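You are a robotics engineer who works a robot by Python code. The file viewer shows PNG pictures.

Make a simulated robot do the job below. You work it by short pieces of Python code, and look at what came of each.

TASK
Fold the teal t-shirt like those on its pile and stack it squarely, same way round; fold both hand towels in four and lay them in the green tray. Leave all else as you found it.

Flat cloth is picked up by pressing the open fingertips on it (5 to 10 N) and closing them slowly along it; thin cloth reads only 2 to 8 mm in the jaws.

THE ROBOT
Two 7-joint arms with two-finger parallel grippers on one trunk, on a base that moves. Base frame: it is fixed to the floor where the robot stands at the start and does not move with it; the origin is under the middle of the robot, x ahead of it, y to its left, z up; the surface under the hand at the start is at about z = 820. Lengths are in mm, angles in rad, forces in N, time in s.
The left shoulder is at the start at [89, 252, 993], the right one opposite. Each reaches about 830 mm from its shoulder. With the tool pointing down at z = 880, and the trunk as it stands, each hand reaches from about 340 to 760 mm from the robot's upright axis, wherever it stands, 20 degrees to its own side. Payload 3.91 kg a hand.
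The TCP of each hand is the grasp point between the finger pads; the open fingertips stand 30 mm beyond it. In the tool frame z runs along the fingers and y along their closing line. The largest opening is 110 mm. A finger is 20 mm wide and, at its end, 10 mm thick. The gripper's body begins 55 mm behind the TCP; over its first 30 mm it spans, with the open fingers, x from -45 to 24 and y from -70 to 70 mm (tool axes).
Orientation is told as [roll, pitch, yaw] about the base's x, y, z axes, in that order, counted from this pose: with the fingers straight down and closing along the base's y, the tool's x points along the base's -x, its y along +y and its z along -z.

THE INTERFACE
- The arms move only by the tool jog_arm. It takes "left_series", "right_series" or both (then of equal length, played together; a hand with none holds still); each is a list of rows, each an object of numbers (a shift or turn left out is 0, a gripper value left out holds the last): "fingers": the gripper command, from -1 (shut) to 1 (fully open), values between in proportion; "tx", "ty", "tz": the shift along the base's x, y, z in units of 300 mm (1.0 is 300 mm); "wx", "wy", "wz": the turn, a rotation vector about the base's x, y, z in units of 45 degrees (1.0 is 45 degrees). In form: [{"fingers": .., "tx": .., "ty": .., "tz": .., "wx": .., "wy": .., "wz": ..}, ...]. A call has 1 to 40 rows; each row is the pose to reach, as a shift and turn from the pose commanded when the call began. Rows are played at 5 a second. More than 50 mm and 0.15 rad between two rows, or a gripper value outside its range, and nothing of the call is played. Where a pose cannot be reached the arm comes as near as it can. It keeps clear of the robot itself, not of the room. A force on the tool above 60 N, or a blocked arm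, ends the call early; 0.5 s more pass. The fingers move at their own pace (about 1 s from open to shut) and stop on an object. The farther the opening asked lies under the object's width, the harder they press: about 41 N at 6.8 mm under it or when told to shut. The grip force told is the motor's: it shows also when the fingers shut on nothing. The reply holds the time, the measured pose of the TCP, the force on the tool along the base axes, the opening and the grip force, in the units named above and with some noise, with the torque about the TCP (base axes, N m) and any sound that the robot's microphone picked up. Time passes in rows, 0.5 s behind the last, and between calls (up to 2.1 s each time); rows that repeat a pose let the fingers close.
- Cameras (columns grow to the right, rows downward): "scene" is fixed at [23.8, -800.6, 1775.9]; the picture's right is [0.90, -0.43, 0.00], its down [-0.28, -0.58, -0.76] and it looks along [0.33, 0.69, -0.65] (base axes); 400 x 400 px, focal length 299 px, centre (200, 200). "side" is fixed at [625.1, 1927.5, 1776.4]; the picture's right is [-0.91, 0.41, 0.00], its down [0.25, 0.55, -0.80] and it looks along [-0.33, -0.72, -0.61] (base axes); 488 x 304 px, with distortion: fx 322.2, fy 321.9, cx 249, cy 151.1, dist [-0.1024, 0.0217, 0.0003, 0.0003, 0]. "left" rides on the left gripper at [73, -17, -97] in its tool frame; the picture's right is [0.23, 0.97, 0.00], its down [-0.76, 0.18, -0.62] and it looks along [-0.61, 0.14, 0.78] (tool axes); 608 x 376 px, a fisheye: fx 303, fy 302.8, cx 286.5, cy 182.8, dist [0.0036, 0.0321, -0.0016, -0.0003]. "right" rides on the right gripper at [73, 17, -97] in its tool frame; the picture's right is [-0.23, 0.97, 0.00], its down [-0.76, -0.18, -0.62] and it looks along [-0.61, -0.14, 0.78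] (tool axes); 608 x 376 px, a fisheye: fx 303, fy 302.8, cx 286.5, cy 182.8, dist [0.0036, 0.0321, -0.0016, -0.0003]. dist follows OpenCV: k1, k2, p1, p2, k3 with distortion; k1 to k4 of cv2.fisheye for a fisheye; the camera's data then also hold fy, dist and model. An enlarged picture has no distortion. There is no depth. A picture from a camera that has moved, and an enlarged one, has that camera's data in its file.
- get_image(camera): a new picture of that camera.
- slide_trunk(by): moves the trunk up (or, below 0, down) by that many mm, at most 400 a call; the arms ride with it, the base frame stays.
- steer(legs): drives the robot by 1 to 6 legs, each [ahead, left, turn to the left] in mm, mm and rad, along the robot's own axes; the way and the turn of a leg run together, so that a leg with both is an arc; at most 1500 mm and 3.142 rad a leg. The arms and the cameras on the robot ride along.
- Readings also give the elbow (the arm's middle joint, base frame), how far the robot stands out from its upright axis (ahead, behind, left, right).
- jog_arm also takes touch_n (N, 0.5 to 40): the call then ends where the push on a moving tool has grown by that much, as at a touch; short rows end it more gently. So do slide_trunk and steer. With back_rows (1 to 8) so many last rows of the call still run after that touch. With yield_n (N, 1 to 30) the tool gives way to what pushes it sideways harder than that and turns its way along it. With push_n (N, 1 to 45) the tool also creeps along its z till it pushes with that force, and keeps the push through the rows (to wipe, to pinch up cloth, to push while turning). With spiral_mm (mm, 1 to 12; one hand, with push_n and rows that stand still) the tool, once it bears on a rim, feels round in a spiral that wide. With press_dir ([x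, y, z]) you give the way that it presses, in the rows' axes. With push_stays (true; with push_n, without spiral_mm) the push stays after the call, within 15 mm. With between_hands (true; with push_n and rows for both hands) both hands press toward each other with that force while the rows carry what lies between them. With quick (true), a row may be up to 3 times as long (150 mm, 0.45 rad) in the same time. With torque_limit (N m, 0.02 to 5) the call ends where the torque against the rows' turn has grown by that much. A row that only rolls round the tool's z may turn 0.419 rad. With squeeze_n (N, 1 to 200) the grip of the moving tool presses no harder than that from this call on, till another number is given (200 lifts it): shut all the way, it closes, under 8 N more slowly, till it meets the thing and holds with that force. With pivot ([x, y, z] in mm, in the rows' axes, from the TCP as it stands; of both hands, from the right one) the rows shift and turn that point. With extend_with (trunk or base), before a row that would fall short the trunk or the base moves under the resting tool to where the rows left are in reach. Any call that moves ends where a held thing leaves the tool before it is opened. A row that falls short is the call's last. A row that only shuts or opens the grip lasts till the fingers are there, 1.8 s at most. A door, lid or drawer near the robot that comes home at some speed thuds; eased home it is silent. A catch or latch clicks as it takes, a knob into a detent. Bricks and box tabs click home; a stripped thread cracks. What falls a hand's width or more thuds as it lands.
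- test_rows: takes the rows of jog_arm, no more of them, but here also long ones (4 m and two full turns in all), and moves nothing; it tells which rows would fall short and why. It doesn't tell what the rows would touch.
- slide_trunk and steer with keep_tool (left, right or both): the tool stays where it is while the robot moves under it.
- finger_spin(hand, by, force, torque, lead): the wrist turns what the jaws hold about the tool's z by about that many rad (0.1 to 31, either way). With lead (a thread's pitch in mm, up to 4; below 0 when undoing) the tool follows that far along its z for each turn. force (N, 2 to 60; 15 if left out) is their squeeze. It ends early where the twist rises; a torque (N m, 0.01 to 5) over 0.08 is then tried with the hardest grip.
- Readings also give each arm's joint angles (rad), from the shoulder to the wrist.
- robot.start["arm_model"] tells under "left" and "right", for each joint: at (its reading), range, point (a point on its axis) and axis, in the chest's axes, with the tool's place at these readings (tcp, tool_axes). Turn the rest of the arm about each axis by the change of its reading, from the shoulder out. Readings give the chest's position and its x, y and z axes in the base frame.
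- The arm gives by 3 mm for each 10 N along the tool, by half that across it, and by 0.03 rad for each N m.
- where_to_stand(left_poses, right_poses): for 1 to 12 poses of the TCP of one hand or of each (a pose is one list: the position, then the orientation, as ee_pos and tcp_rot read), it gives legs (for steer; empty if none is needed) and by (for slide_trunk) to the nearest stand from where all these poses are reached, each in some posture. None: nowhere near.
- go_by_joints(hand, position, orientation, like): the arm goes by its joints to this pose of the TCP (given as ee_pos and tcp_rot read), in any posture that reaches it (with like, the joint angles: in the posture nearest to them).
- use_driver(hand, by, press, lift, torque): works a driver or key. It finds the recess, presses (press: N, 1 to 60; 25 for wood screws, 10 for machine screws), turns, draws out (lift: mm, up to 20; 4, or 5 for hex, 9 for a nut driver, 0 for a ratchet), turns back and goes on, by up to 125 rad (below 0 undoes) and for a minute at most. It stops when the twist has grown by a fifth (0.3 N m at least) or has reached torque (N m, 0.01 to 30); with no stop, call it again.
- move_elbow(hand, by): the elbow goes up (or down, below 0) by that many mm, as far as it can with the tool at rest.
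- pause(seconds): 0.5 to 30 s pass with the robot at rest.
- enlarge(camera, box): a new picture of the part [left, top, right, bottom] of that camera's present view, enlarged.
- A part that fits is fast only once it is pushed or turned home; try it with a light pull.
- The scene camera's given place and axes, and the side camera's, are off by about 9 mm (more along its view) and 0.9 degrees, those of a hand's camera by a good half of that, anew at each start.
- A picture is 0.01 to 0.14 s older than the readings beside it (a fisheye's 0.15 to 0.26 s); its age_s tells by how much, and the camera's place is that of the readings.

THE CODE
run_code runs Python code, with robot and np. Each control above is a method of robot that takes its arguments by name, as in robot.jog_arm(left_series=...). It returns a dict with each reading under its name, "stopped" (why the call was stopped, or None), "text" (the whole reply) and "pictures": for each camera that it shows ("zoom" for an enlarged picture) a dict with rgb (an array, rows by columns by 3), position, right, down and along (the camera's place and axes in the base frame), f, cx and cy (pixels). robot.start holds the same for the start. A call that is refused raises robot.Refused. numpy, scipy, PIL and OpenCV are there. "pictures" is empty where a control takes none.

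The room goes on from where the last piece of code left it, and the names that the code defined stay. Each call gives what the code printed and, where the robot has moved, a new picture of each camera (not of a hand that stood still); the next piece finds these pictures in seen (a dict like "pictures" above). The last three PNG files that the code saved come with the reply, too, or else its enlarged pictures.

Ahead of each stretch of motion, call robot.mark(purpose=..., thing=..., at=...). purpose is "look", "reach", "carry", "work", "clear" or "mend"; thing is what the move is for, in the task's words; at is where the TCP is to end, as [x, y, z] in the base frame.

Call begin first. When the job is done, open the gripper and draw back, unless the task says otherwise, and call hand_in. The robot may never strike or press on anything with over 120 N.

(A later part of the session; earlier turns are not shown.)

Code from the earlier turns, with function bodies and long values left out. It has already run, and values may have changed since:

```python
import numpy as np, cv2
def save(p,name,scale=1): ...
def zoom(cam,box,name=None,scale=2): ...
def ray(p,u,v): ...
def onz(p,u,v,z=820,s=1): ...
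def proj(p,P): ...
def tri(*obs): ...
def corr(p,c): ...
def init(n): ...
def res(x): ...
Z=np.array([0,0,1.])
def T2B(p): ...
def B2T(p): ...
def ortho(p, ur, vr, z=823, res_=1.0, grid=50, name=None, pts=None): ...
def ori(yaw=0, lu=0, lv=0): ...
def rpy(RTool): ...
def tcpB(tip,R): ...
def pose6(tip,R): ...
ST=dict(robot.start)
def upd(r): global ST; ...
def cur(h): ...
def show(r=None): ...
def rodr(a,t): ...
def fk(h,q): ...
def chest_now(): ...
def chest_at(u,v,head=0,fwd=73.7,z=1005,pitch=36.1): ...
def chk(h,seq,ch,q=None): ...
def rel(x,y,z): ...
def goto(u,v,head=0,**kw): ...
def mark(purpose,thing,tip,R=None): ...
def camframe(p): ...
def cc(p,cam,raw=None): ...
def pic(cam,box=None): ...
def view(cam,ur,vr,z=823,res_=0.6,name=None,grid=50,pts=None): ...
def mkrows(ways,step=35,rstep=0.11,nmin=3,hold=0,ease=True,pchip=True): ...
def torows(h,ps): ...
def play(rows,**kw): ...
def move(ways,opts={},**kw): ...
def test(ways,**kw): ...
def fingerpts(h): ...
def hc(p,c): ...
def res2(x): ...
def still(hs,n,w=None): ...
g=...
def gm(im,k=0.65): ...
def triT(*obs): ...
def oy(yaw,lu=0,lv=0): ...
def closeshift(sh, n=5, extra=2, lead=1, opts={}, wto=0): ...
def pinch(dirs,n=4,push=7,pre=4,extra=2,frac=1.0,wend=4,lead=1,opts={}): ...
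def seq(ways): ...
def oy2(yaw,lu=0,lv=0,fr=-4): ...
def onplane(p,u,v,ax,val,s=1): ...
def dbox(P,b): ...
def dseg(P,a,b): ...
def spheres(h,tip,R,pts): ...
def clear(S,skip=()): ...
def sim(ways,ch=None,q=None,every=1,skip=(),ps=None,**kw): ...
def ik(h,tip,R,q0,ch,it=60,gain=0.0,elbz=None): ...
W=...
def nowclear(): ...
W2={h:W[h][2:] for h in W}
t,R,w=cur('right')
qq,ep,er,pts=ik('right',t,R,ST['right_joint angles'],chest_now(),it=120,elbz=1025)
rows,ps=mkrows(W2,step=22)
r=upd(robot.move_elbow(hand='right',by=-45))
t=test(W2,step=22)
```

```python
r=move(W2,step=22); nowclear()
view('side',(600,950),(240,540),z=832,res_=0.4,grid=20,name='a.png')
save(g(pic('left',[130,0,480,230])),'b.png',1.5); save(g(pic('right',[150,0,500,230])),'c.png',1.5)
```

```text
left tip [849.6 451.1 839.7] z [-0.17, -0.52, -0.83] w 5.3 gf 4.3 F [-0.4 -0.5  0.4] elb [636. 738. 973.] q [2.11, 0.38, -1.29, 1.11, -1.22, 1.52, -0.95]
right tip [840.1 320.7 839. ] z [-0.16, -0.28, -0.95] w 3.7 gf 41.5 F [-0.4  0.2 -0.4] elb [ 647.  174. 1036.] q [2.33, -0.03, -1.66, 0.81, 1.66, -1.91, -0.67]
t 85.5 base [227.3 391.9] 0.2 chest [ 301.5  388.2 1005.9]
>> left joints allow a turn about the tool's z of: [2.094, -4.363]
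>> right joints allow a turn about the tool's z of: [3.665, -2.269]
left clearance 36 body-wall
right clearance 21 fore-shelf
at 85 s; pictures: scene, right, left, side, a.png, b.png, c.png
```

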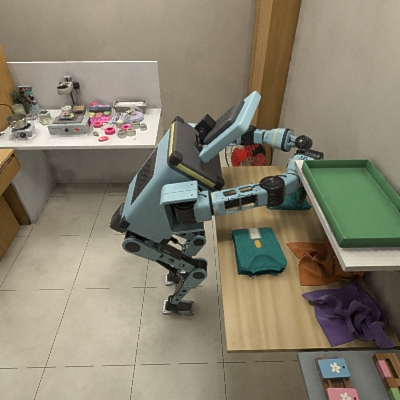

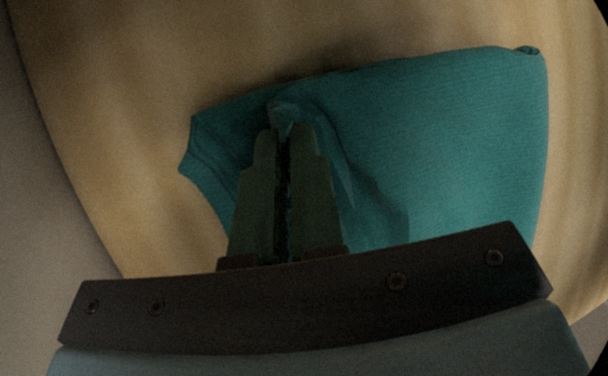

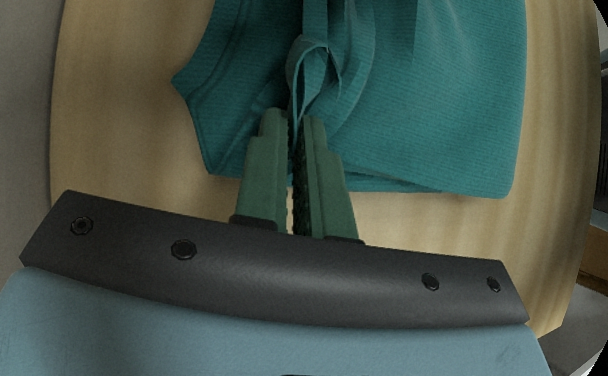

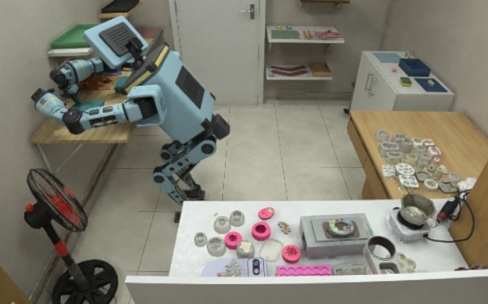

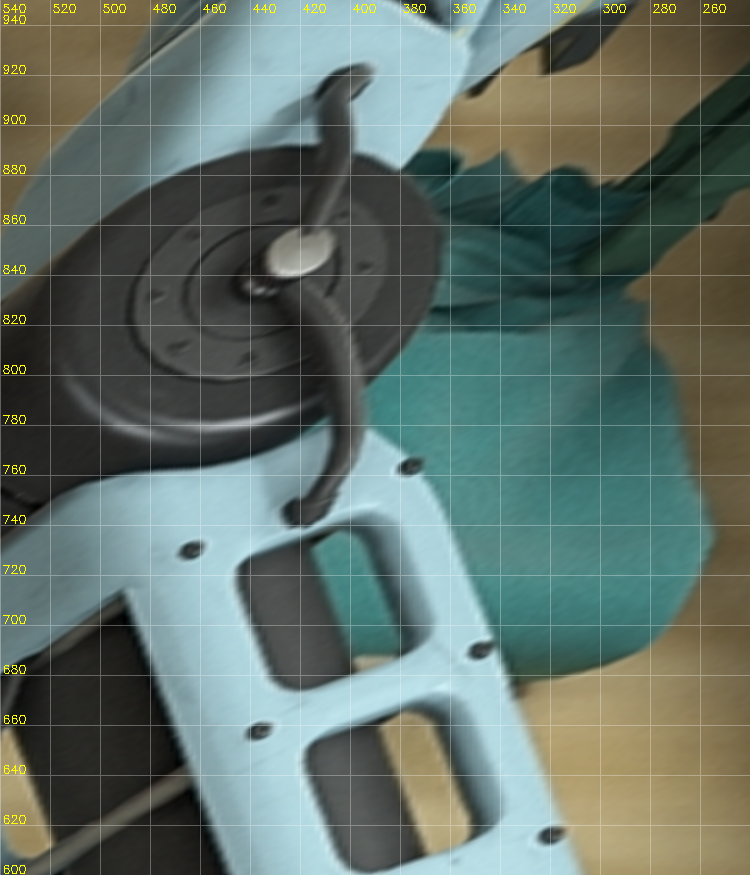

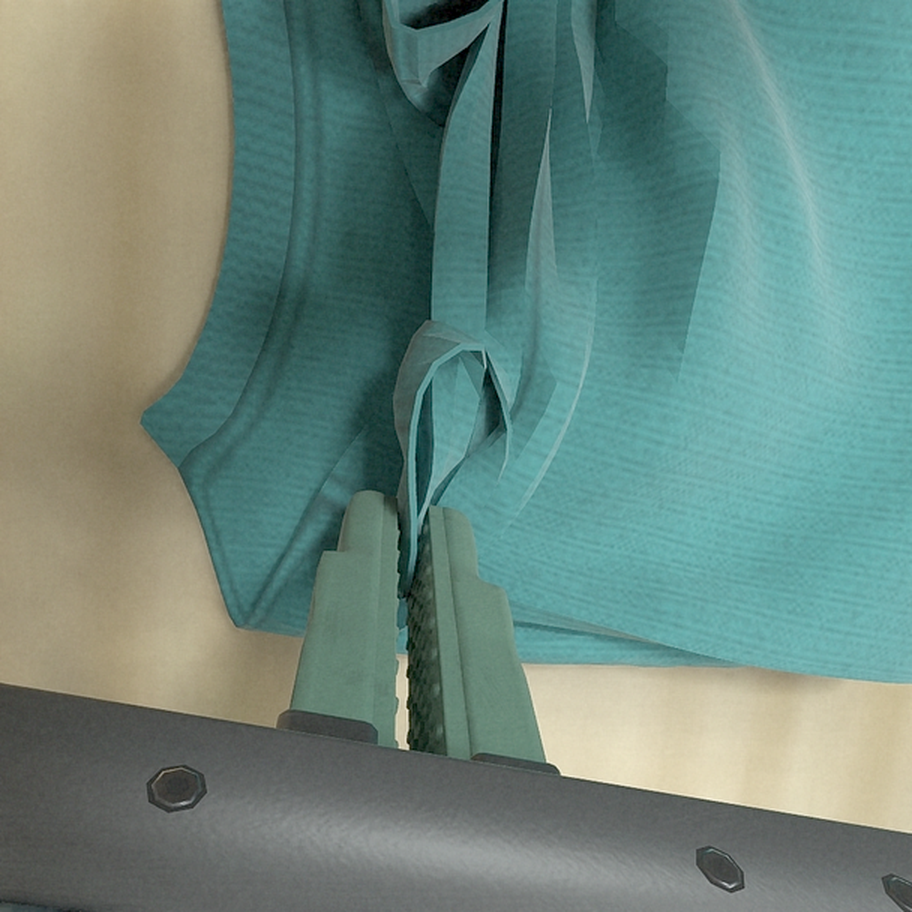

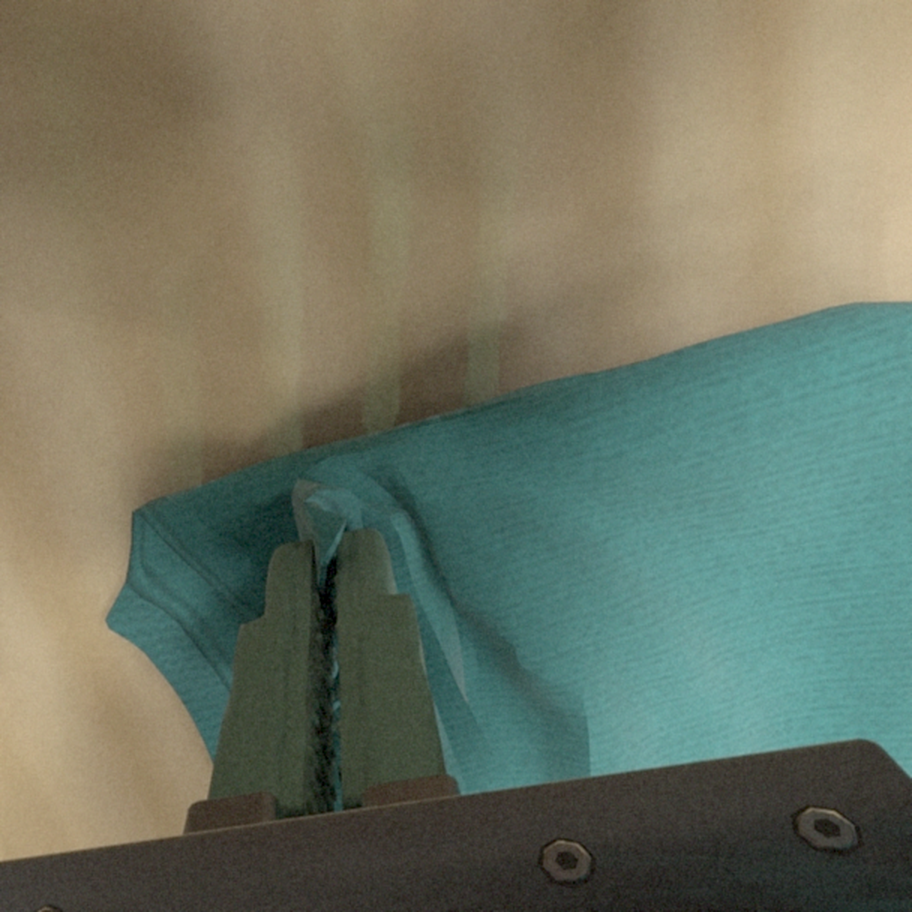

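```python
a=view('left',(660,920),(380,520),z=824,res_=0.3,grid=10); b=view('right',(660,920),(250,390),z=824,res_=0.3,grid=10); save(gm(np.hstack([a,b])),'a.png')
view('scene',(470,730),(-110,220),z=853,res_=0.35,grid=20,name='b.png')
```

```text
at 85 s; pictures: a.png, b.png
```

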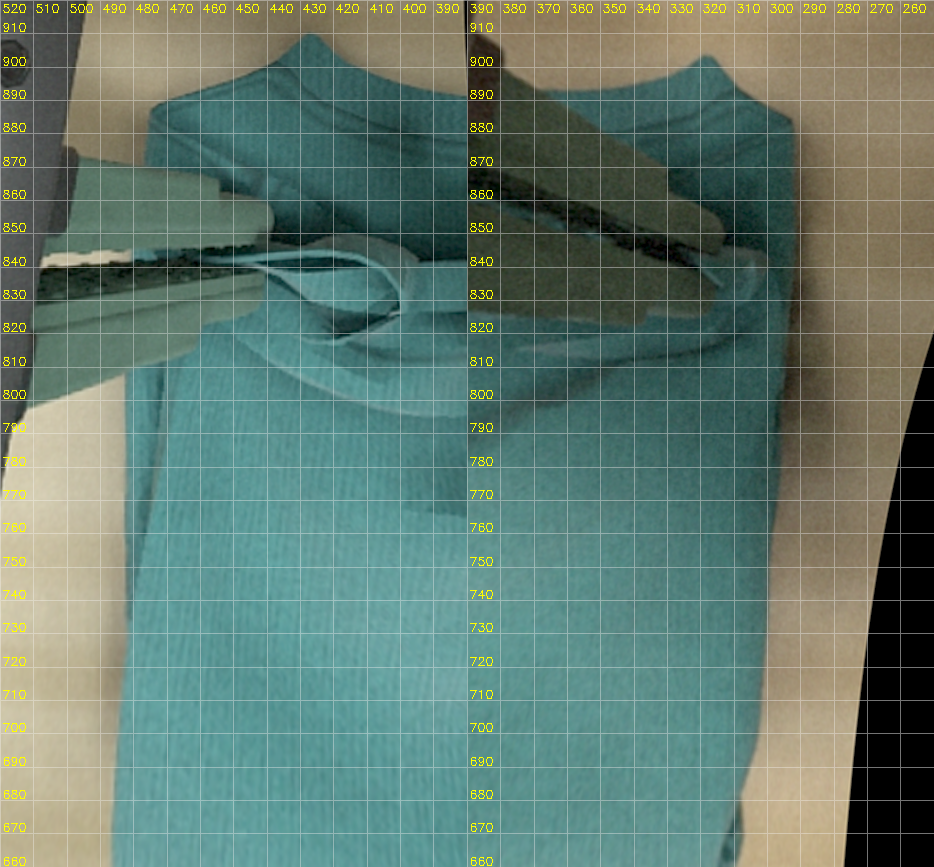

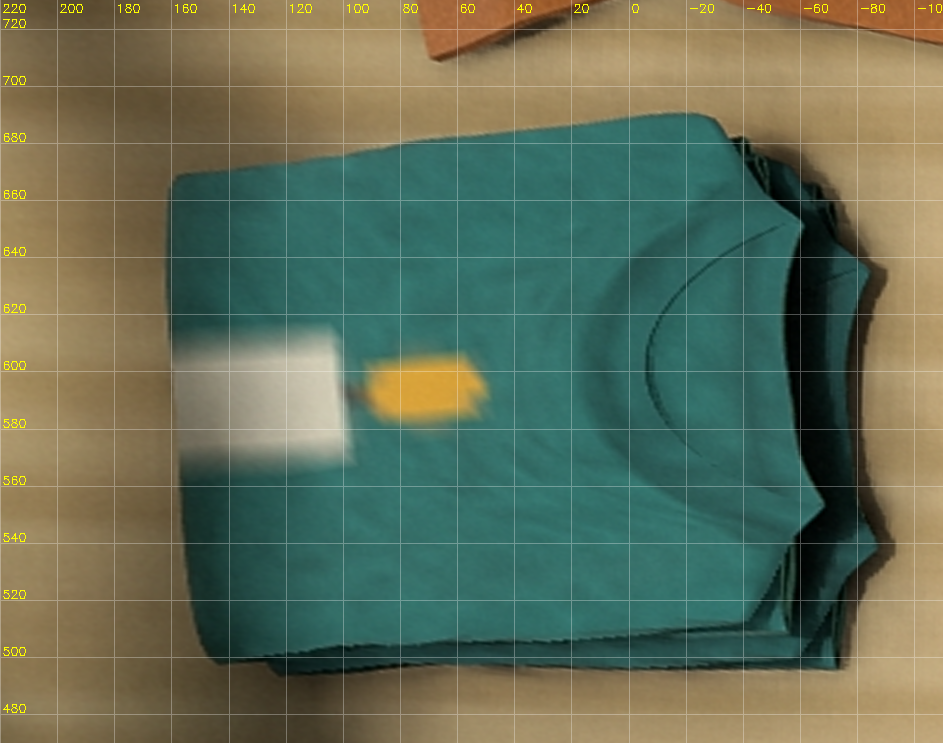

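```python
RLg=oy2(90,-7,-32); RRg=oy2(90,-9,-17)
for (u0,v0) in((255,420),(260,440)):
    print(u0,v0); ch=chest_at(u0,v0); q={}
    for h in('left','right'):
        t,R,w=cur(h); qq=ST[h+'_joint angles']
        for s in np.linspace(0,1,5): qq=ik(h,t,R,qq,chest_at(227+(u0-227)*s,390+(v0-390)*s),it=15)[0]
        q[h]=qq
    Wg={'left':[((858,453,837),RLg,0),((880,452,836),RLg,48),((880,452,826),RLg,48)],'right':[((852,317,837),RRg,0),((878,314,836),RRg,56),((878,314,826),RRg,56)]}
    q=sim(Wg,ch=ch,q=q,step=20,every=2); print(q['right'].round(2).tolist())
```

```text
255 420
 | l [853 452 838] err 0/0 elb [663 770 969] clr 34 body-wall | r [846 319 838] err 0/0 elb [ 675  152 1038] clr 16 fore-shelf | arms 22 cam/fore
 | l [880 452 834] err 0/0 elb [670 747 973] clr 8 body-wall | r [878 314 834] err 0/0 elb [ 676  182 1034] clr 7 body-wall | arms 25 cam/fore
 | l [880 452 826] err 0/0 elb [669 748 969] clr 8 body-wall | r [878 314 826] err 0/0 elb [ 677  181 1030] clr 7 body-wall | arms 25 cam/fore
[2.32, 0.05, -1.69, 0.83, 1.66, -1.89, -0.72]
260 440
 | l [853 452 838] err 0/0 elb [672 779 970] clr 34 body-wall | r [846 319 838] err 0/0 elb [ 679  149 1039] clr 15 fore-shelf | arms 22 cam/fore
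 | l [880 452 834] err 0/0 elb [677 757 973] clr 8 body-wall | r [878 314 834] err 0/0 elb [ 681  176 1035] clr 7 body-wall | arms 25 cam/fore
 | l [880 452 826] err 0/0 elb [677 757 969] clr 8 body-wall | r [878 314 826] err 0/0 elb [ 682  175 1031] clr 7 body-wall | arms 25 cam/fore
[2.32, 0.13, -1.69, 0.94, 1.66, -1.89, -0.69]
at 85 s; pictures: none, as the robot has not moved
```

```python
mark('reach','teal t-shirt (shoulders and hem together)',(877,452,826),oy2(90,-6,-32))
r=goto(254,422,0,keep_tool='both'); show(r); nowclear()
RLg=oy2(90,-6,-32); RRg=oy2(90,-8,-17)
rows=seq({'left':[((853,452,839),RLg,0),((856,453,838),RLg,0),((864,453,838),RLg,0),((872,452,839),RLg,20),((878,452,839),RLg,36),((878,452,836),RLg,48),((878,452,832),RLg,48)],
          'right':[((845,318,839),RRg,0),((850,315,838),RRg,0),((860,314,838),RRg,0),((870,312,839),RRg,22),((877,311,839),RRg,42),((877,311,836),RRg,55),((877,311,831),RRg,55)]})
t=robot.test_rows(**rows); print(t['text'])
if 'every row' in t['text']:
    r=play(rows); nowclear()
    save(g(pic('left',[130,0,480,230])),'a.png',1.5); save(g(pic('right',[150,0,500,230])),'b.png',1.5)
```

```text
leg [26.74, 30.02, -0.0]
left tip [849.8 451.8 839.3] z [-0.18, -0.52, -0.83] w 5.3 gf 4.1 F [-0.5 -0.4  0.4] elb [663. 770. 969.] q [2.09, 0.4, -1.29, 1.25, -1.23, 1.47, -0.83]
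right tip [840.  321.1 839.1] z [-0.16, -0.28, -0.95] w 3.7 gf 40.5 F [-0.5 -0.  -0.2] elb [ 673.  149. 1044.] q [2.36, 0.14, -1.68, 1.1, 1.72, -1.89, -0.53]
t 87.2 base [255.  417.9] -0.1 chest [ 327.9  417.6 1005.9]
left clearance 36 body-wall
right clearance 12 fore-shelf
every row is in reach
left tip [877.7 452.  831.5] z [-0.15, -0.52, -0.84] w 48.4 gf 0.0 F [-0.4 -0.3  0.9] elb [668. 753. 970.] q [2.1, 0.34, -1.3, 1.12, -1.26, 1.47, -0.9]
right tip [877.3 310.8 831.3] z [-0.16, -0.28, -0.95] w 54.6 gf 0.0 F [-0.3  0.2  0. ] elb [ 674.  177. 1042.] q [2.36, 0.05, -1.76, 0.86, 1.72, -1.86, -0.71]
t 89.0 base [255.  417.9] -0.1 chest [ 328.1  417.5 1005.5]
>> left joints allow a turn about the tool's z of: [2.094, -4.014]
>> right joints allow a turn about the tool's z of: [3.665, -2.269]
left clearance 12 body-wall
right clearance 10 body-wall
at 89 s; pictures: scene, right, left, side, a.png, b.png
```

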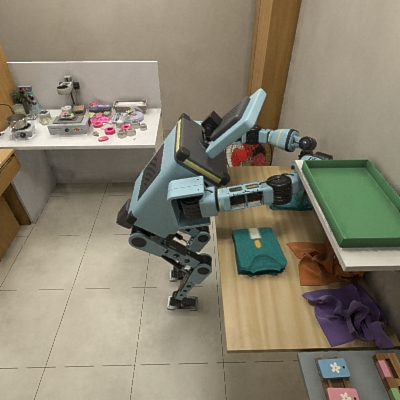

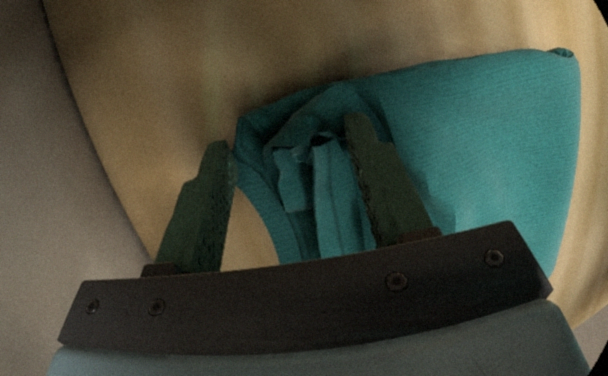

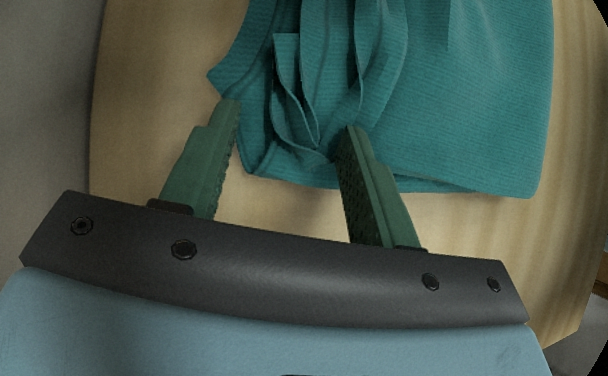

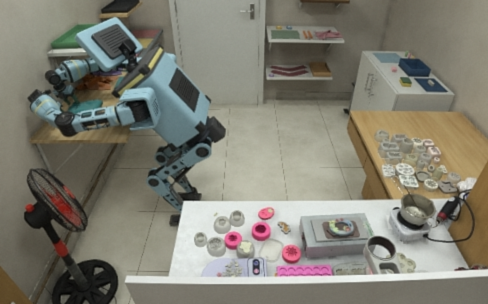

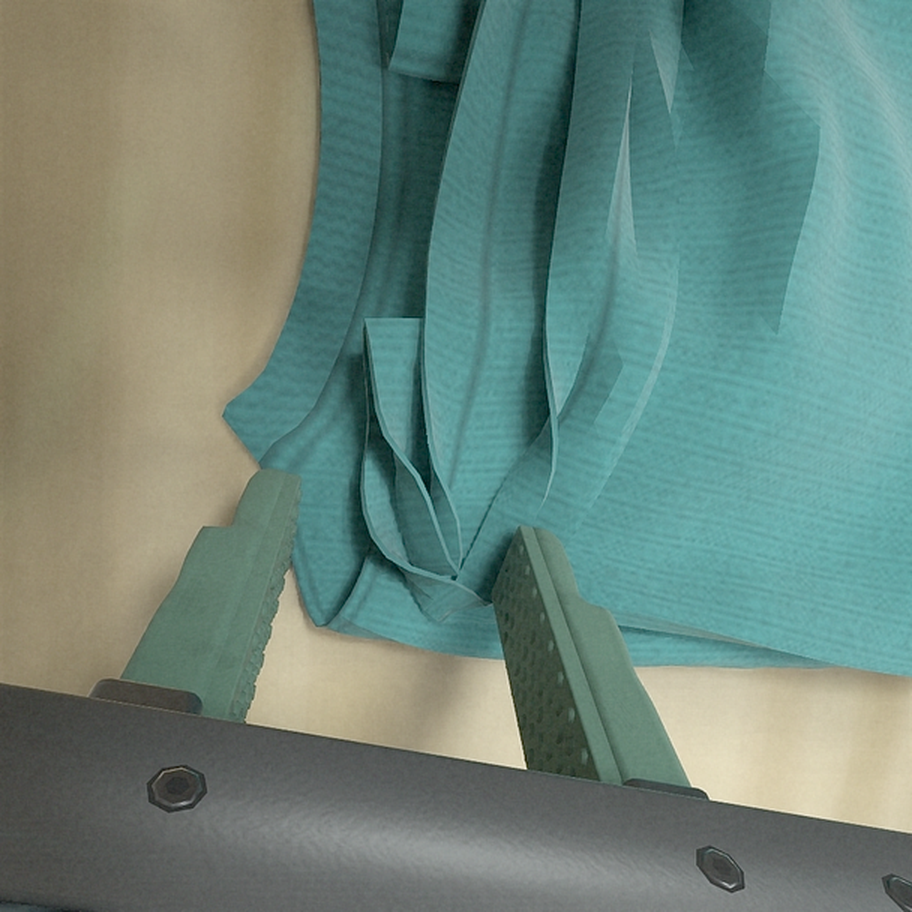

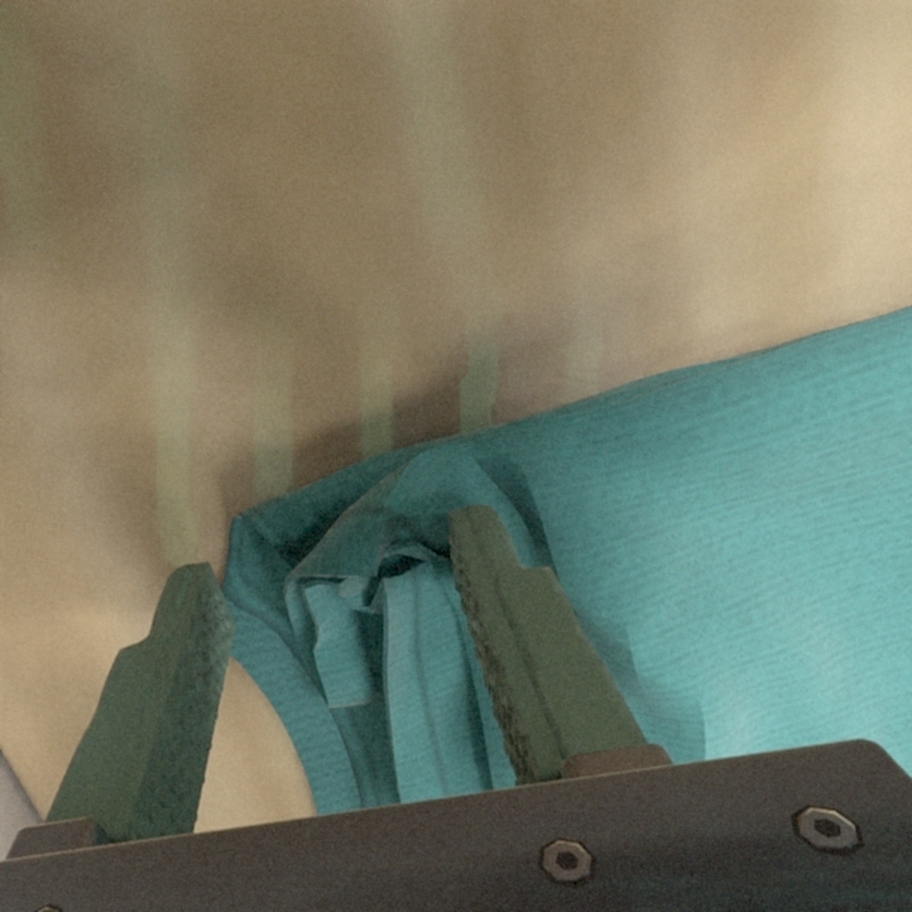

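```python
mark('work','teal t-shirt (pinch shoulders and hem)',(858,453,826),RLg)
dd=(-1,0.07,0)
r=pinch({'left':dd,'right':dd},pre=5,n=6,push=8,frac=0.95,wend=8,extra=1)
save(g(pic('left',[130,0,480,230])),'a.png',1.5); save(g(pic('right',[150,0,500,230])),'b.png',1.5)
```

```text
left tip [858.9 452.9 828.7] z [-0.14, -0.52, -0.84] w 6.8 gf 20.0 F [ 0.9 -1.6  8. ] elb [663. 770. 964.] q [2.08, 0.4, -1.3, 1.24, -1.27, 1.44, -0.84]
right tip [855.5 314.  825.4] z [-0.15, -0.27, -0.95] w 6.8 gf 34.7 F [0.8 2.1 8. ] elb [ 674.  154. 1041.] q [2.36, 0.12, -1.74, 1.03, 1.73, -1.84, -0.6]
t 96.6 base [255.  417.9] -0.1 chest [ 327.2  417.5 1005.5]
>> left joints allow a turn about the tool's z of: [2.094, -4.363]
>> right joints allow a turn about the tool's z of: [3.665, -2.269]
at 97 s; pictures: scene, right, left, side, a.png, b.png
```

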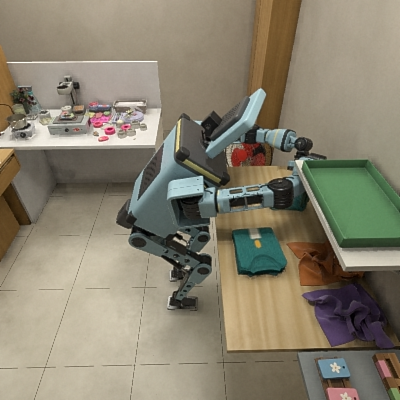

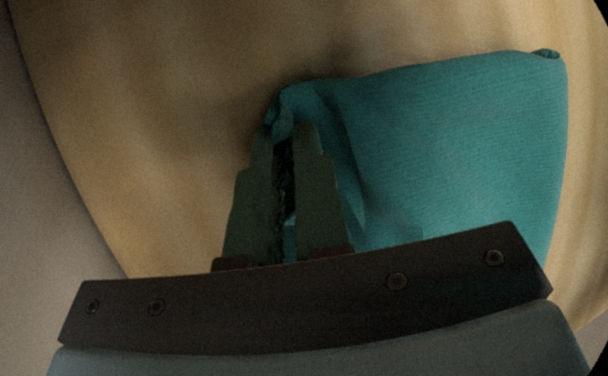

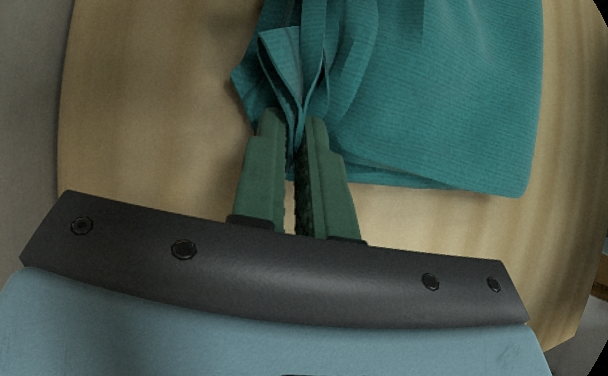

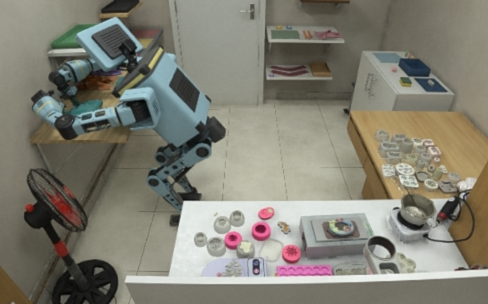

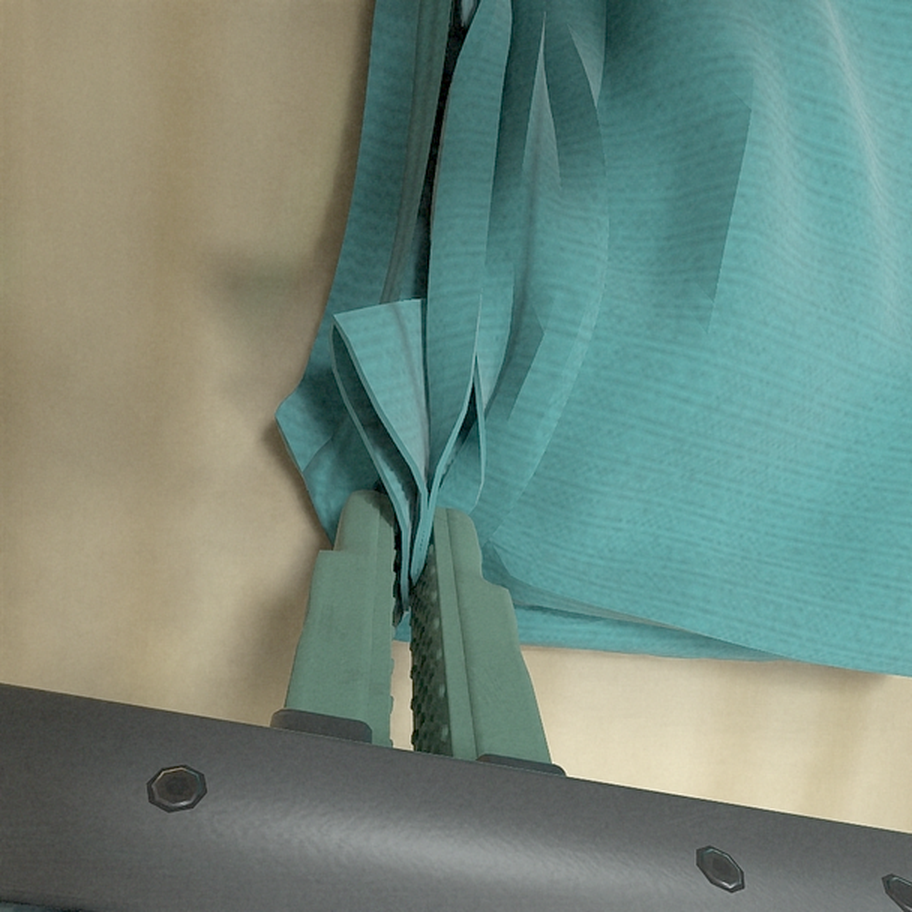

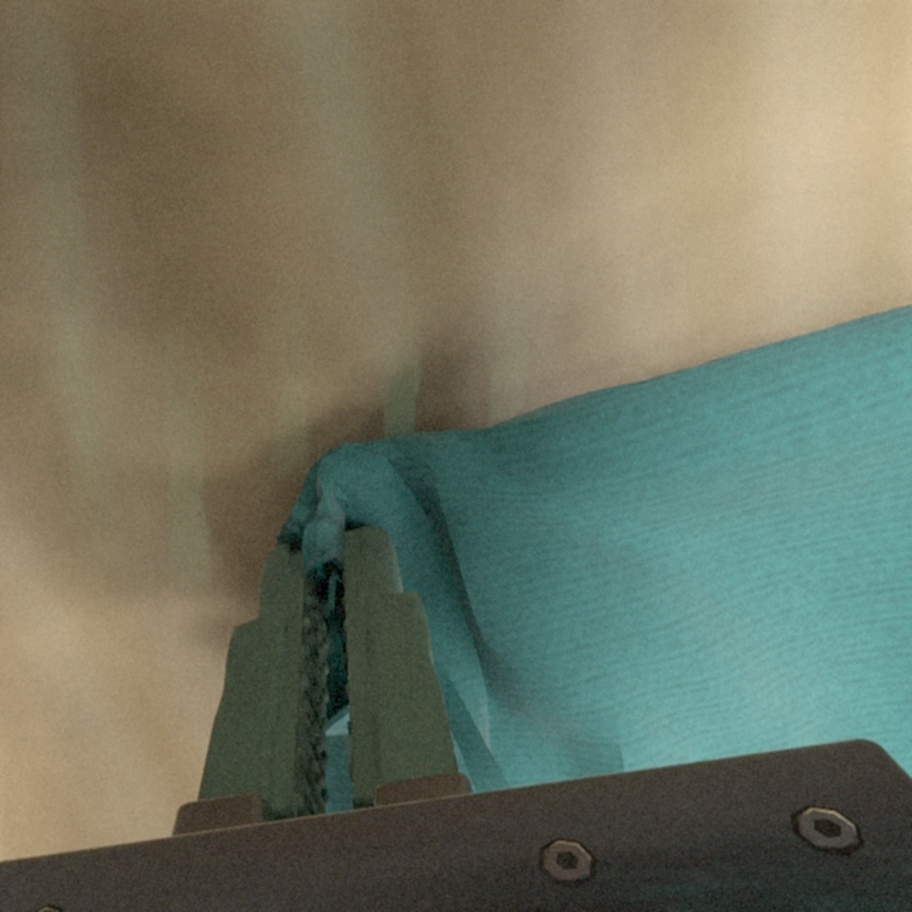

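```python
def pair(c,fr,lu,offL=77,offR=-62,lvL=-32,lvR=-17,w=0):
    n=np.array([-np.sin(np.radians(fr)),np.cos(np.radians(fr)),0]); c=np.array(c,float)
    return (c+offL*n,oy2(90,lu,lvL,fr),w),(c+offR*n,oy2(90,lu,lvR,fr),w)
def pairs(L,**kw):
    P=[pair(*l,**kw) for l in L]; return {'left':[p[0] for p in P],'right':[p[1] for p in P]}
W1=pairs([((848,398,850),3,0),((830,455,890),18,8),((815,505,965),38,10),((790,525,1050),55,8)])
q1=sim(W1,step=28); t=test(W1,step=28); print({h:q1[h].round(2).tolist() for h in q1})
```

```text
| l [857 455 831] err 0/0 elb [659 777 965] clr 35 body-wall | r [855 316 828] err 0/0 elb [ 672  153 1045] clr 16 fore-shelf | arms 26 cam/fore
 | l [852 463 839] err 0/0 elb [653 796 968] clr 49 body-wall | r [853 324 838] err 0/0 elb [ 671  149 1053] clr 8 fore-shelf | arms 27 cam/fore
 | l [844 474 849] err 0/0 elb [642 820 973] clr 67 body-wall | r [851 335 849] err 0/0 elb [ 669  149 1063] clr -1 fore-shelf | arms 28 cam/fore
 | l [835 488 860] err 0/0 elb [630 843 980] clr 85 body-wall | r [850 350 860] err 0/0 elb [ 667  153 1072] clr -10 fore-shelf | arms 28 cam/fore
 | l [824 505 870] err 0/0 elb [616 865 987] clr 101 body-table | r [850 368 871] err 0/0 elb [ 665  158 1079] clr -15 fore-shelf | arms 29 cam/fore
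 | l [813 520 882] err 0/0 elb [602 882 995] clr 110 body-table | r [849 386 882] err 0/0 elb [ 664  166 1086] clr -16 fore-shelf | arms 30 cam/fore
 | l [802 533 896] err 0/0 elb [ 591  894 1004] clr 124 body-table | r [849 403 896] err 0/0 elb [ 661  175 1093] clr -14 fore-shelf | arms 29 cam/fore
 | l [792 546 915] err 0/0 elb [ 582  903 1015] clr 139 upper-table | r [850 421 915] err 0/0 elb [ 658  186 1101] clr -7 fore-shelf | arms 30 cam/fore
 | l [781 558 937] err 0/0 elb [ 576  908 1028] clr 144 upper-table | r [852 438 937] err 0/0 elb [ 654  197 1110] clr 1 fore-shelf | arms 31 cam/fore
 | l [771 565 959] err 0/0 elb [ 573  909 1042] clr 148 upper-table | r [853 453 959] err 0/0 elb [ 649  208 1118] clr 8 fore-shelf | arms 30 cam/fore
 | l [760 567 981] err 0/0 elb [ 573  905 1057] clr 151 upper-table | r [853 464 981] err 0/0 elb [ 644  217 1127] clr 16 fore-shelf | arms 29 cam/fore
 | l [ 749  568 1003] err 0/0 elb [ 573  900 1072] clr 155 upper-table | r [ 850  474 1003] err 0/0 elb [ 638  228 1136] clr 25 elbow-shelf | arms 28 cam/fore
 | l [ 738  569 1026] err 0/0 elb [ 573  894 1088] clr 159 upper-table | r [ 846  483 1026] err 0/0 elb [ 631  239 1145] clr 32 elbow-shelf | arms 28 cam/fore
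 | l [ 730  569 1044] err 0/0 elb [ 573  889 1101] clr 162 upper-table | r [ 842  488 1044] err 0/0 elb [ 625  248 1152] clr 39 elbow-shelf | arms 29 cam/fore
 | l [ 727  569 1050] err 0/0 elb [ 572  887 1105] clr 163 upper-table | r [ 841  489 1050] err 0/0 elb [ 622  251 1155] clr 42 elbow-shelf | arms 30 cam/fore
15 rows: every row is in reach
{'left': [2.61, 0.8, -1.2, 2.12, -1.46, 1.68, 0.81], 'right': [2.71, -0.17, -1.49, 0.87, 1.66, -1.77, -1.5]}
at 97 s; pictures: scene, side
```

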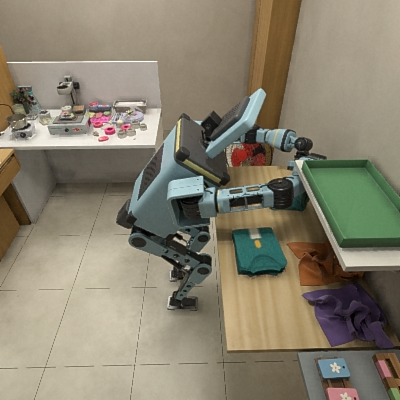

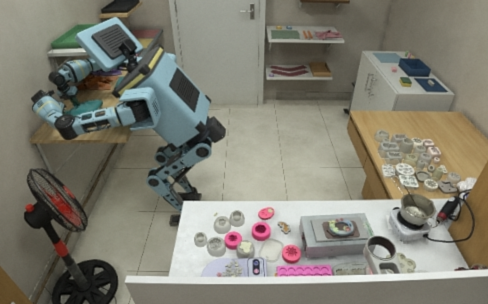

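```python
def mkps(start,ways,**kw):
    # like mkrows but from given start poses
    global cur
    old=cur
    try:
        cur=lambda h:start[h]
        return mkrows(ways,**kw)[1]
    finally: cur=old
def ride(start,a,b):
    # base goes from a=(u,v,head) to b; returns tool poses
    Rz=rodr(Z,np.radians(b[2]-a[2])); return {h:(np.array([b[0],b[1],0])+Rz@(np.array(s[0])-np.array([a[0],a[1],0])),Rz@s[1],s[2]) for h,s in start.items()}
def simsteer(start,q,a,b,n=5):
    for s in np.linspace(0,1,n+1)[1:]:
        m=tuple(np.array(a)+(np.array(b)-np.array(a))*s); P=ride(start,a,m); ch=chest_at(*m); line='steer %s'%np.round(m)
        for h in P:
            pts=ch[0]+fk(h,q[h])[2]@ch[1].T; c_=clear(spheres(h,P[h][0],P[h][1],pts)); line+=' | %s %s clr %.0f %s'%(h[0],P[h][0].round(),c_[0],c_[1])
        print(line)
    return P
Wa=pairs([((850,386,848),-3,-2)]); rows,ps=mkrows(Wa,step=20); qa=sim(Wa,step=20,every=9)
sa={h:ps[h][-1] for h in ps}; B0=(254.3,417.6,0); B1=(195,440,0)
sb=simsteer(sa,qa,B0,B1,3)
Wb=pairs([((765,425,895),8,12),((740,455,960),28,14),((720,475,1045),55,10)])
psb=mkps(sb,Wb,step=28); qb=sim(None,ch=chest_at(*B1),q=qa,ps=psb); print({h:qb[h].round(2).tolist() for h in qb})
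```

```text
| l [858 455 833] err 0/0 elb [660 776 966] clr 34 body-wall | r [854 316 830] err 0/0 elb [ 672  151 1046] clr 15 fore-shelf | arms 26 cam/fore
 | l [854 463 848] err 0/0 elb [654 793 973] clr 46 body-wall | r [847 324 848] err 0/0 elb [ 669  144 1061] clr -1 fore-shelf | arms 27 cam/fore
steer [235. 425.   0.] | l [834. 470. 848.] clr 66 body-wall | r [827. 332. 848.] clr 4 fore-shelf
steer [215. 433.   0.] | l [814. 478. 848.] clr 81 body-table | r [807. 339. 848.] clr 9 fore-shelf
steer [195. 440.   0.] | l [795. 485. 848.] clr 81 body-table | r [787. 346. 848.] clr 17 fore-shelf
 | l [792 486 850] err 0/0 elb [592 821 973] clr 84 body-table | r [786 347 850] err 0/0 elb [ 610  161 1063] clr 13 fore-shelf | arms 28 cam/fore
 | l [785 489 858] err 0/0 elb [585 838 978] clr 91 body-table | r [783 349 858] err 0/0 elb [ 608  152 1072] clr 11 fore-shelf | arms 29 cam/fore
 | l [775 493 870] err 0/0 elb [576 856 985] clr 99 body-table | r [779 353 870] err 0/0 elb [ 604  143 1082] clr 12 fore-shelf | arms 30 cam/fore
 | l [764 497 884] err 0/0 elb [568 870 994] clr 109 body-table | r [775 359 884] err 0/0 elb [ 600  138 1092] clr 16 fore-shelf | arms 31 cam/fore
 | l [752 502 898] err 0/0 elb [ 562  879 1004] clr 122 body-table | r [773 365 898] err 0/0 elb [ 597  136 1100] clr 20 fore-shelf | arms 31 cam/fore
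 | l [738 509 914] err 0/0 elb [ 556  886 1016] clr 137 body-table | r [771 374 914] err 0/0 elb [ 595  137 1108] clr 25 fore-shelf | arms 31 cam/fore
 | l [724 517 933] err 0/0 elb [ 551  891 1030] clr 155 body-table | r [770 385 933] err 0/0 elb [ 592  138 1116] clr 31 fore-shelf | arms 32 cam/fore
 | l [710 522 951] err 0/0 elb [ 548  891 1046] clr 163 upper-table | r [769 396 951] err 0/0 elb [ 589  141 1123] clr 36 fore-shelf | arms 32 cam/fore
 | l [698 523 970] err 0/0 elb [ 549  885 1062] clr 166 upper-table | r [769 405 970] err 0/0 elb [ 587  145 1130] clr 41 fore-shelf | arms 30 cam/fore
 | l [686 523 988] err 0/0 elb [ 550  877 1079] clr 170 upper-table | r [769 414 988] err 0/0 elb [ 584  150 1137] clr 46 fore-shelf | arms 28 cam/fore
 | l [ 676  522 1007] err 0/0 elb [ 550  868 1096] clr 174 upper-table | r [ 769  423 1007] err 0/0 elb [ 582  157 1143] clr 53 fore-shelf | arms 28 cam/fore
 | l [ 666  521 1026] err 0/0 elb [ 549  858 1113] clr 178 upper-table | r [ 770  431 1026] err 0/0 elb [ 579  166 1150] clr 61 fore-shelf | arms 29 cam/fore
 | l [ 659  520 1040] err 0/0 elb [ 548  849 1126] clr 180 upper-table | r [ 771  437 1040] err 0/0 elb [ 577  174 1155] clr 68 fore-shelf | arms 30 cam/fore
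 | l [ 657  519 1045] err 0/0 elb [ 548  846 1131] clr 181 upper-table | r [ 771  439 1045] err 0/0 elb [ 576  177 1156] clr 71 fore-shelf | arms 30 cam/fore
{'left': [2.65, 0.56, -1.24, 2.09, -1.51, 1.69, 1.0], 'right': [2.7, 0.12, -1.48, 1.27, 1.68, -1.74, -1.39]}
at 97 s; pictures: none, as the robot has not moved
```

```python
def simkeep(a,b,start,q):
    q=dict(q)
    for h in start:
        for s in np.linspace(0,1,6)[1:]:
            m=np.array(a)+(np.array(b)-np.array(a))*s; q[h],ep,er,pts=ik(h,start[h][0],start[h][1],q[h],chest_at(*m),it=15)
        print(h,'err',round(ep),'elb',pts[3],'clr',clear(spheres(h,start[h][0],start[h][1],pts)),q[h].round(2).tolist())
    return q
s0={h:cur(h) for h in('left','right')}; q0={h:np.array(ST[h+'_joint angles']) for h in s0}
B1=(222,505,0); qk=simkeep(B0,B1,s0,q0)
W1=pairs([((838,398,852),2,6),((800,435,905),15,14),((760,470,975),38,14),((735,485,1050),66,12)])
ps1=mkps(s0,W1,step=28); q1=sim(None,ch=chest_at(*B1),q=qk,ps=ps1); print({h:q1[h].round(2).tolist() for h in q1})
s1={h:ps1[h][-1] for h in ps1}
B2=(75,-110,27); s2=simsteer(s1,q1,B1,B2,6)
W3=pairs([((590,140,1030),93,18),((593,70,950),93,28),((598,-15,875),93,38)])
ps3=mkps(s2,W3,step=28); q3=sim(None,ch=chest_at(*B2),q=q1,ps=ps3); print({h:q3[h].round(2).tolist() for h in q3})
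```

```text
left err 0 elb [645.6 753.6 977.5] clr (np.float64(31.12743244888975), 'body-wall') [2.13, 0.08, -1.32, 0.85, -1.29, 1.44, -0.93]
right err 0 elb [ 637.6  195.6 1040.9] clr (np.float64(24.263293467989968), 'fore-shelf') [2.36, 0.26, -1.77, 0.99, 1.68, -1.83, -0.78]
 | l [858 455 830] err 0/0 elb [646 764 977] clr 36 body-wall | r [854 316 827] err 0/0 elb [ 636  190 1044] clr 22 fore-shelf | arms 26 cam/fore
 | l [853 460 835] err 0/0 elb [644 790 977] clr 50 body-wall | r [851 321 833] err 0/0 elb [ 632  177 1052] clr 15 fore-shelf | arms 27 cam/fore
 | l [844 468 843] err 0/0 elb [640 820 980] clr 70 body-wall | r [845 329 843] err 0/0 elb [ 627  164 1061] clr 7 fore-shelf | arms 28 cam/fore
 | l [834 476 854] err 0/0 elb [634 844 988] clr 83 body-table | r [839 337 854] err 0/0 elb [ 622  157 1070] clr 1 fore-shelf | arms 29 cam/fore
 | l [819 487 867] err 0/0 elb [628 866 999] clr 93 body-table | r [832 348 868] err 0/0 elb [ 618  151 1079] clr -2 fore-shelf | arms 30 cam/fore
 | l [802 498 884] err 0/0 elb [ 621  883 1012] clr 107 body-table | r [824 360 884] err 0/0 elb [ 614  147 1089] clr -1 fore-shelf | arms 31 cam/fore
 | l [784 507 901] err 0/0 elb [ 615  894 1027] clr 123 body-table | r [818 372 901] err 0/0 elb [ 611  146 1097] clr 3 fore-shelf | arms 31 cam/fore
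 | l [767 515 918] err 0/0 elb [ 610  900 1041] clr 139 body-table | r [812 384 918] err 0/0 elb [ 608  148 1105] clr 9 fore-shelf | arms 31 cam/fore
 | l [749 522 935] err 0/0 elb [ 606  901 1057] clr 157 body-table | r [807 396 935] err 0/0 elb [ 606  150 1113] clr 15 fore-shelf | arms 31 cam/fore
 | l [731 528 953] err 0/0 elb [ 603  899 1074] clr 175 body-table | r [802 408 953] err 0/0 elb [ 604  153 1120] clr 21 fore-shelf | arms 31 cam/fore
 | l [716 531 971] err 0/0 elb [ 601  892 1092] clr 187 upper-table | r [799 419 971] err 0/0 elb [ 602  156 1127] clr 27 fore-shelf | arms 31 cam/fore
 | l [703 530 988] err 0/0 elb [ 599  881 1109] clr 190 upper-table | r [797 428 988] err 0/0 elb [ 601  159 1132] clr 32 fore-shelf | arms 31 cam/fore
 | l [ 691  529 1004] err 0/0 elb [ 597  869 1127] clr 193 upper-table | r [ 795  437 1004] err 0/0 elb [ 599  163 1138] clr 38 fore-shelf | arms 30 cam/fore
 | l [ 681  527 1020] err 0/0 elb [ 594  854 1144] clr 195 upper-table | r [ 793  446 1020] err 0/0 elb [ 598  167 1142] clr 44 fore-shelf | arms 30 cam/fore
 | l [ 672  523 1035] err 0/0 elb [ 590  839 1160] clr 198 upper-table | r [ 792  453 1035] err 0/0 elb [ 597  173 1147] clr 49 fore-shelf | arms 31 cam/fore
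 | l [ 666  518 1046] err 0/0 elb [ 586  826 1171] clr 199 upper-table | r [ 792  458 1046] err 0/0 elb [ 597  177 1150] clr 52 fore-shelf | arms 31 cam/fore
 | l [ 665  516 1050] err 0/0 elb [ 585  821 1175] clr 200 upper-table | r [ 792  460 1050] err 0/0 elb [ 597  179 1151] clr 53 fore-shelf | arms 31 cam/fore
{'left': [2.77, 0.28, -1.33, 1.96, -1.51, 1.78, 1.33], 'right': [2.7, 0.31, -1.45, 1.46, 1.72, -1.68, -1.58]}
steer [198. 402.   4.] | l [ 638.  449. 1050.] clr 190 upper-table | r [ 769.  402. 1050.] clr 44 fore-shelf
steer [173. 300.   9.] | l [ 608.  380. 1050.] clr 171 cam-shelf | r [ 743.  344. 1050.] clr 28 body-shelf
steer [148. 198.  14.] | l [ 576.  312. 1050.] clr 161 cam-shelf | r [ 713.  287. 1050.] clr 27 cam-shelf
steer [124.  95.  18.] | l [ 541.  243. 1050.] clr 183 cam-shelf | r [ 680.  228. 1050.] clr 6 cam-tray
steer [100.  -8.  22.] | l [ 504.  172. 1050.] clr 217 cam-tray | r [ 643.  169. 1050.] clr 38 cam-tray
steer [  75. -110.   27.] | l [ 464.  101. 1050.] clr 256 cam-shelf | r [ 603.  108. 1050.] clr 75 cam-tray
 | l [ 471  107 1049] err 0/0 elb [ 255  338 1173] clr 249 cam-shelf | r [ 610  115 1049] err 0/0 elb [ 557 -227 1149] clr 67 cam-tray | arms 31 cam/fore
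 | l [ 492  123 1043] err 0/0 elb [ 259  339 1167] clr 227 cam-shelf | r [ 631  131 1043] err 0/0 elb [ 559 -217 1141] clr 45 cam-tray | arms 31 cam/fore
 | l [ 511  135 1034] err 0/0 elb [ 265  336 1162] clr 205 cam-shelf | r [ 650  142 1034] err 0/0 elb [ 564 -214 1130] clr 25 cam-tray | arms 32 cam/fore
 | l [ 514  133 1021] err 0/0 elb [ 272  328 1161] clr 200 cam-shelf | r [ 653  140 1021] err 0/0 elb [ 572 -228 1120] clr 18 cam-shelf | arms 33 cam/fore
 | l [ 515  119 1003] err 0/0 elb [ 285  312 1159] clr 196 cam-shelf | r [ 654  126 1003] err 0/0 elb [ 581 -253 1106] clr 14 cam-shelf | arms 34 cam/fore
 | l [515  98 981] err 0/0 elb [ 301  289 1155] clr 191 body-table | r [654 105 981] err 0/0 elb [ 589 -285 1089] clr 13 cam-shelf | arms 34 cam/fore
 | l [516  76 960] err 0/0 elb [ 316  262 1150] clr 167 body-table | r [655  84 960] err 0/0 elb [ 593 -317 1072] clr 23 cam-shelf | arms 35 cam/fore
 | l [517  58 942] err 0/0 elb [ 328  237 1143] clr 145 body-table | r [655  65 942] err 0/0 elb [ 593 -345 1056] clr 38 cam-shelf | arms 36 cam/wrist
 | l [518  39 924] err 0/0 elb [ 338  211 1136] clr 124 body-table | r [656  47 924] err 0/0 elb [ 591 -372 1041] clr 56 cam-shelf | arms 36 cam/wrist
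 | l [519  20 907] err 0/0 elb [ 346  184 1126] clr 104 body-table | r [657  28 907] err 0/0 elb [ 585 -399 1027] clr 73 fore-shelf | arms 36 cam/wrist
 | l [520   1 891] err 0/0 elb [ 352  157 1114] clr 85 body-table | r [659   8 891] err 0/0 elb [ 576 -426 1014] clr 78 fore-shelf | arms 36 cam/body
 | l [521 -14 879] err 4/1 elb [ 356  140 1102] clr 70 body-table | r [660  -7 879] err 0/0 elb [ 567 -445 1006] clr 81 body-table | arms 35 cam/body
 | l [521 -19 875] err 14/2 elb [ 359  141 1095] clr 65 body-table | r [660 -12 875] err 0/0 elb [ 564 -451 1003] clr 76 body-table | arms 34 cam/body
{'left': [2.57, -0.4, -1.72, 1.52, -1.76, 1.94, 1.62], 'right': [2.23, 1.05, -1.46, 2.07, 1.47, -0.99, -1.76]}
at 97 s; pictures: none, as the robot has not moved
```

```python
def summary(ps,ch,q):
    q=dict(q); worst=(1e9,); emax=0; am=1e9
    for i in range(len(ps['left'])):
        SS={}
        for h in ps:
            t,R,w=ps[h][i]; q[h],ep,er,pts=ik(h,t,R,q[h],ch,it=20); SS[h]=spheres(h,t,R,pts); c_=clear(SS[h],('table',)); emax=max(emax,ep)
            if c_[0]<worst[0]: worst=(round(c_[0]),c_[1],h,i)
        if len(SS)==2:
            A=np.array([s[0] for s in SS['left']]);B=np.array([s[0] for s in SS['right']]); ra=np.array([s[1] for s in SS['left']]);rb=np.array([s[1] for s in SS['right']])
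            am=min(am,(np.linalg.norm(A[:,None]-B[None],axis=-1)-ra[:,None]-rb[None]).min())
    print('   worst',worst,'err',round(emax),'arms',round(am),{h:q[h].round(2).tolist() for h in q})
    return q
W1=pairs([((842,388,842),-2,18),((795,405,878),6,32),((750,430,930),22,32),((720,455,990),42,24),((705,470,1050),62,14)])
ps1=mkps(s0,W1,step=28)
print('here'); summary(ps1,chest_at(*B0),q0)
qe=dict(q0); qe['right']=ik('right',s0['right'][0],s0['right'][1],q0['right'],chest_now(),it=150,elbz=1005)[0]; print('low elbow',qe['right'].round(2).tolist()); summary(ps1,chest_at(*B0),qe)
print('side step'); q1=summary(ps1,chest_at(*B1),qk)
s1={h:ps1[h][-1] for h in ps1}
for B2 in((75,-170,30),(110,-200,35),(130,-230,40),(90,-220,30)):
    s2=ride(s1,B1,B2); print(B2,[s2[h][0].round() for h in s2]); summary(mkps(s2,W3,step=28),chest_at(*B2),q1)
```

```text
here
   worst (-4, 'fore-shelf', 'right', 5) err 0 arms 25 {'left': [2.71, 0.47, -1.12, 2.25, -1.38, 1.91, 1.39], 'right': [2.76, 0.19, -1.45, 1.56, 1.77, -1.65, -1.28]}
low elbow [2.23, 0.12, -1.49, 1.03, 1.51, -1.97, -0.59]
   worst (14, 'elbow-shelf', 'right', 14) err 0 arms 25 {'left': [2.71, 0.47, -1.12, 2.25, -1.38, 1.91, 1.39], 'right': [2.63, 0.17, -1.28, 1.56, 1.64, -1.79, -1.26]}
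side step
   worst (8, 'fore-shelf', 'right', 3) err 0 arms 25 {'left': [2.68, 0.21, -1.19, 2.0, -1.54, 1.91, 1.37], 'right': [2.77, 0.42, -1.51, 1.63, 1.79, -1.62, -1.44]}
(75, -170, 30) [array([ 434.,   39., 1050.]), array([ 573.,   43., 1050.])]
   worst (14, 'cam-shelf', 'right', 8) err 0 arms 31 {'left': [2.56, -0.31, -1.73, 1.63, -1.82, 1.91, 1.58], 'right': [2.34, 0.96, -1.6, 2.02, 1.42, -0.94, -1.63]}
(110, -200, 35) [array([ 449.,   39., 1050.]), array([ 587.,   56., 1050.])]
   worst (13, 'cam-shelf', 'right', 7) err 0 arms 31 {'left': [2.56, -0.28, -1.7, 1.76, -1.83, 1.91, 1.6], 'right': [2.39, 1.0, -1.64, 2.15, 1.32, -0.97, -1.42]}
(130, -230, 40) [array([ 447.,   38., 1050.]), array([ 583.,   67., 1050.])]
   worst (9, 'elbow-shelf', 'right', 7) err 0 arms 31 {'left': [2.54, -0.26, -1.68, 1.83, -1.89, 1.91, 1.56], 'right': [2.43, 1.04, -1.67, 2.22, 1.26, -1.01, -1.28]}
(90, -220, 30) [array([ 449.,  -11., 1050.]), array([ 588.,   -7., 1050.])]
   worst (13, 'cam-shelf', 'right', 9) err 0 arms 31 {'left': [2.55, -0.16, -1.74, 1.8, -1.84, 1.91, 1.6], 'right': [2.36, 0.8, -1.63, 1.96, 1.37, -0.94, -1.51]}
at 97 s; pictures: none, as the robot has not moved
```

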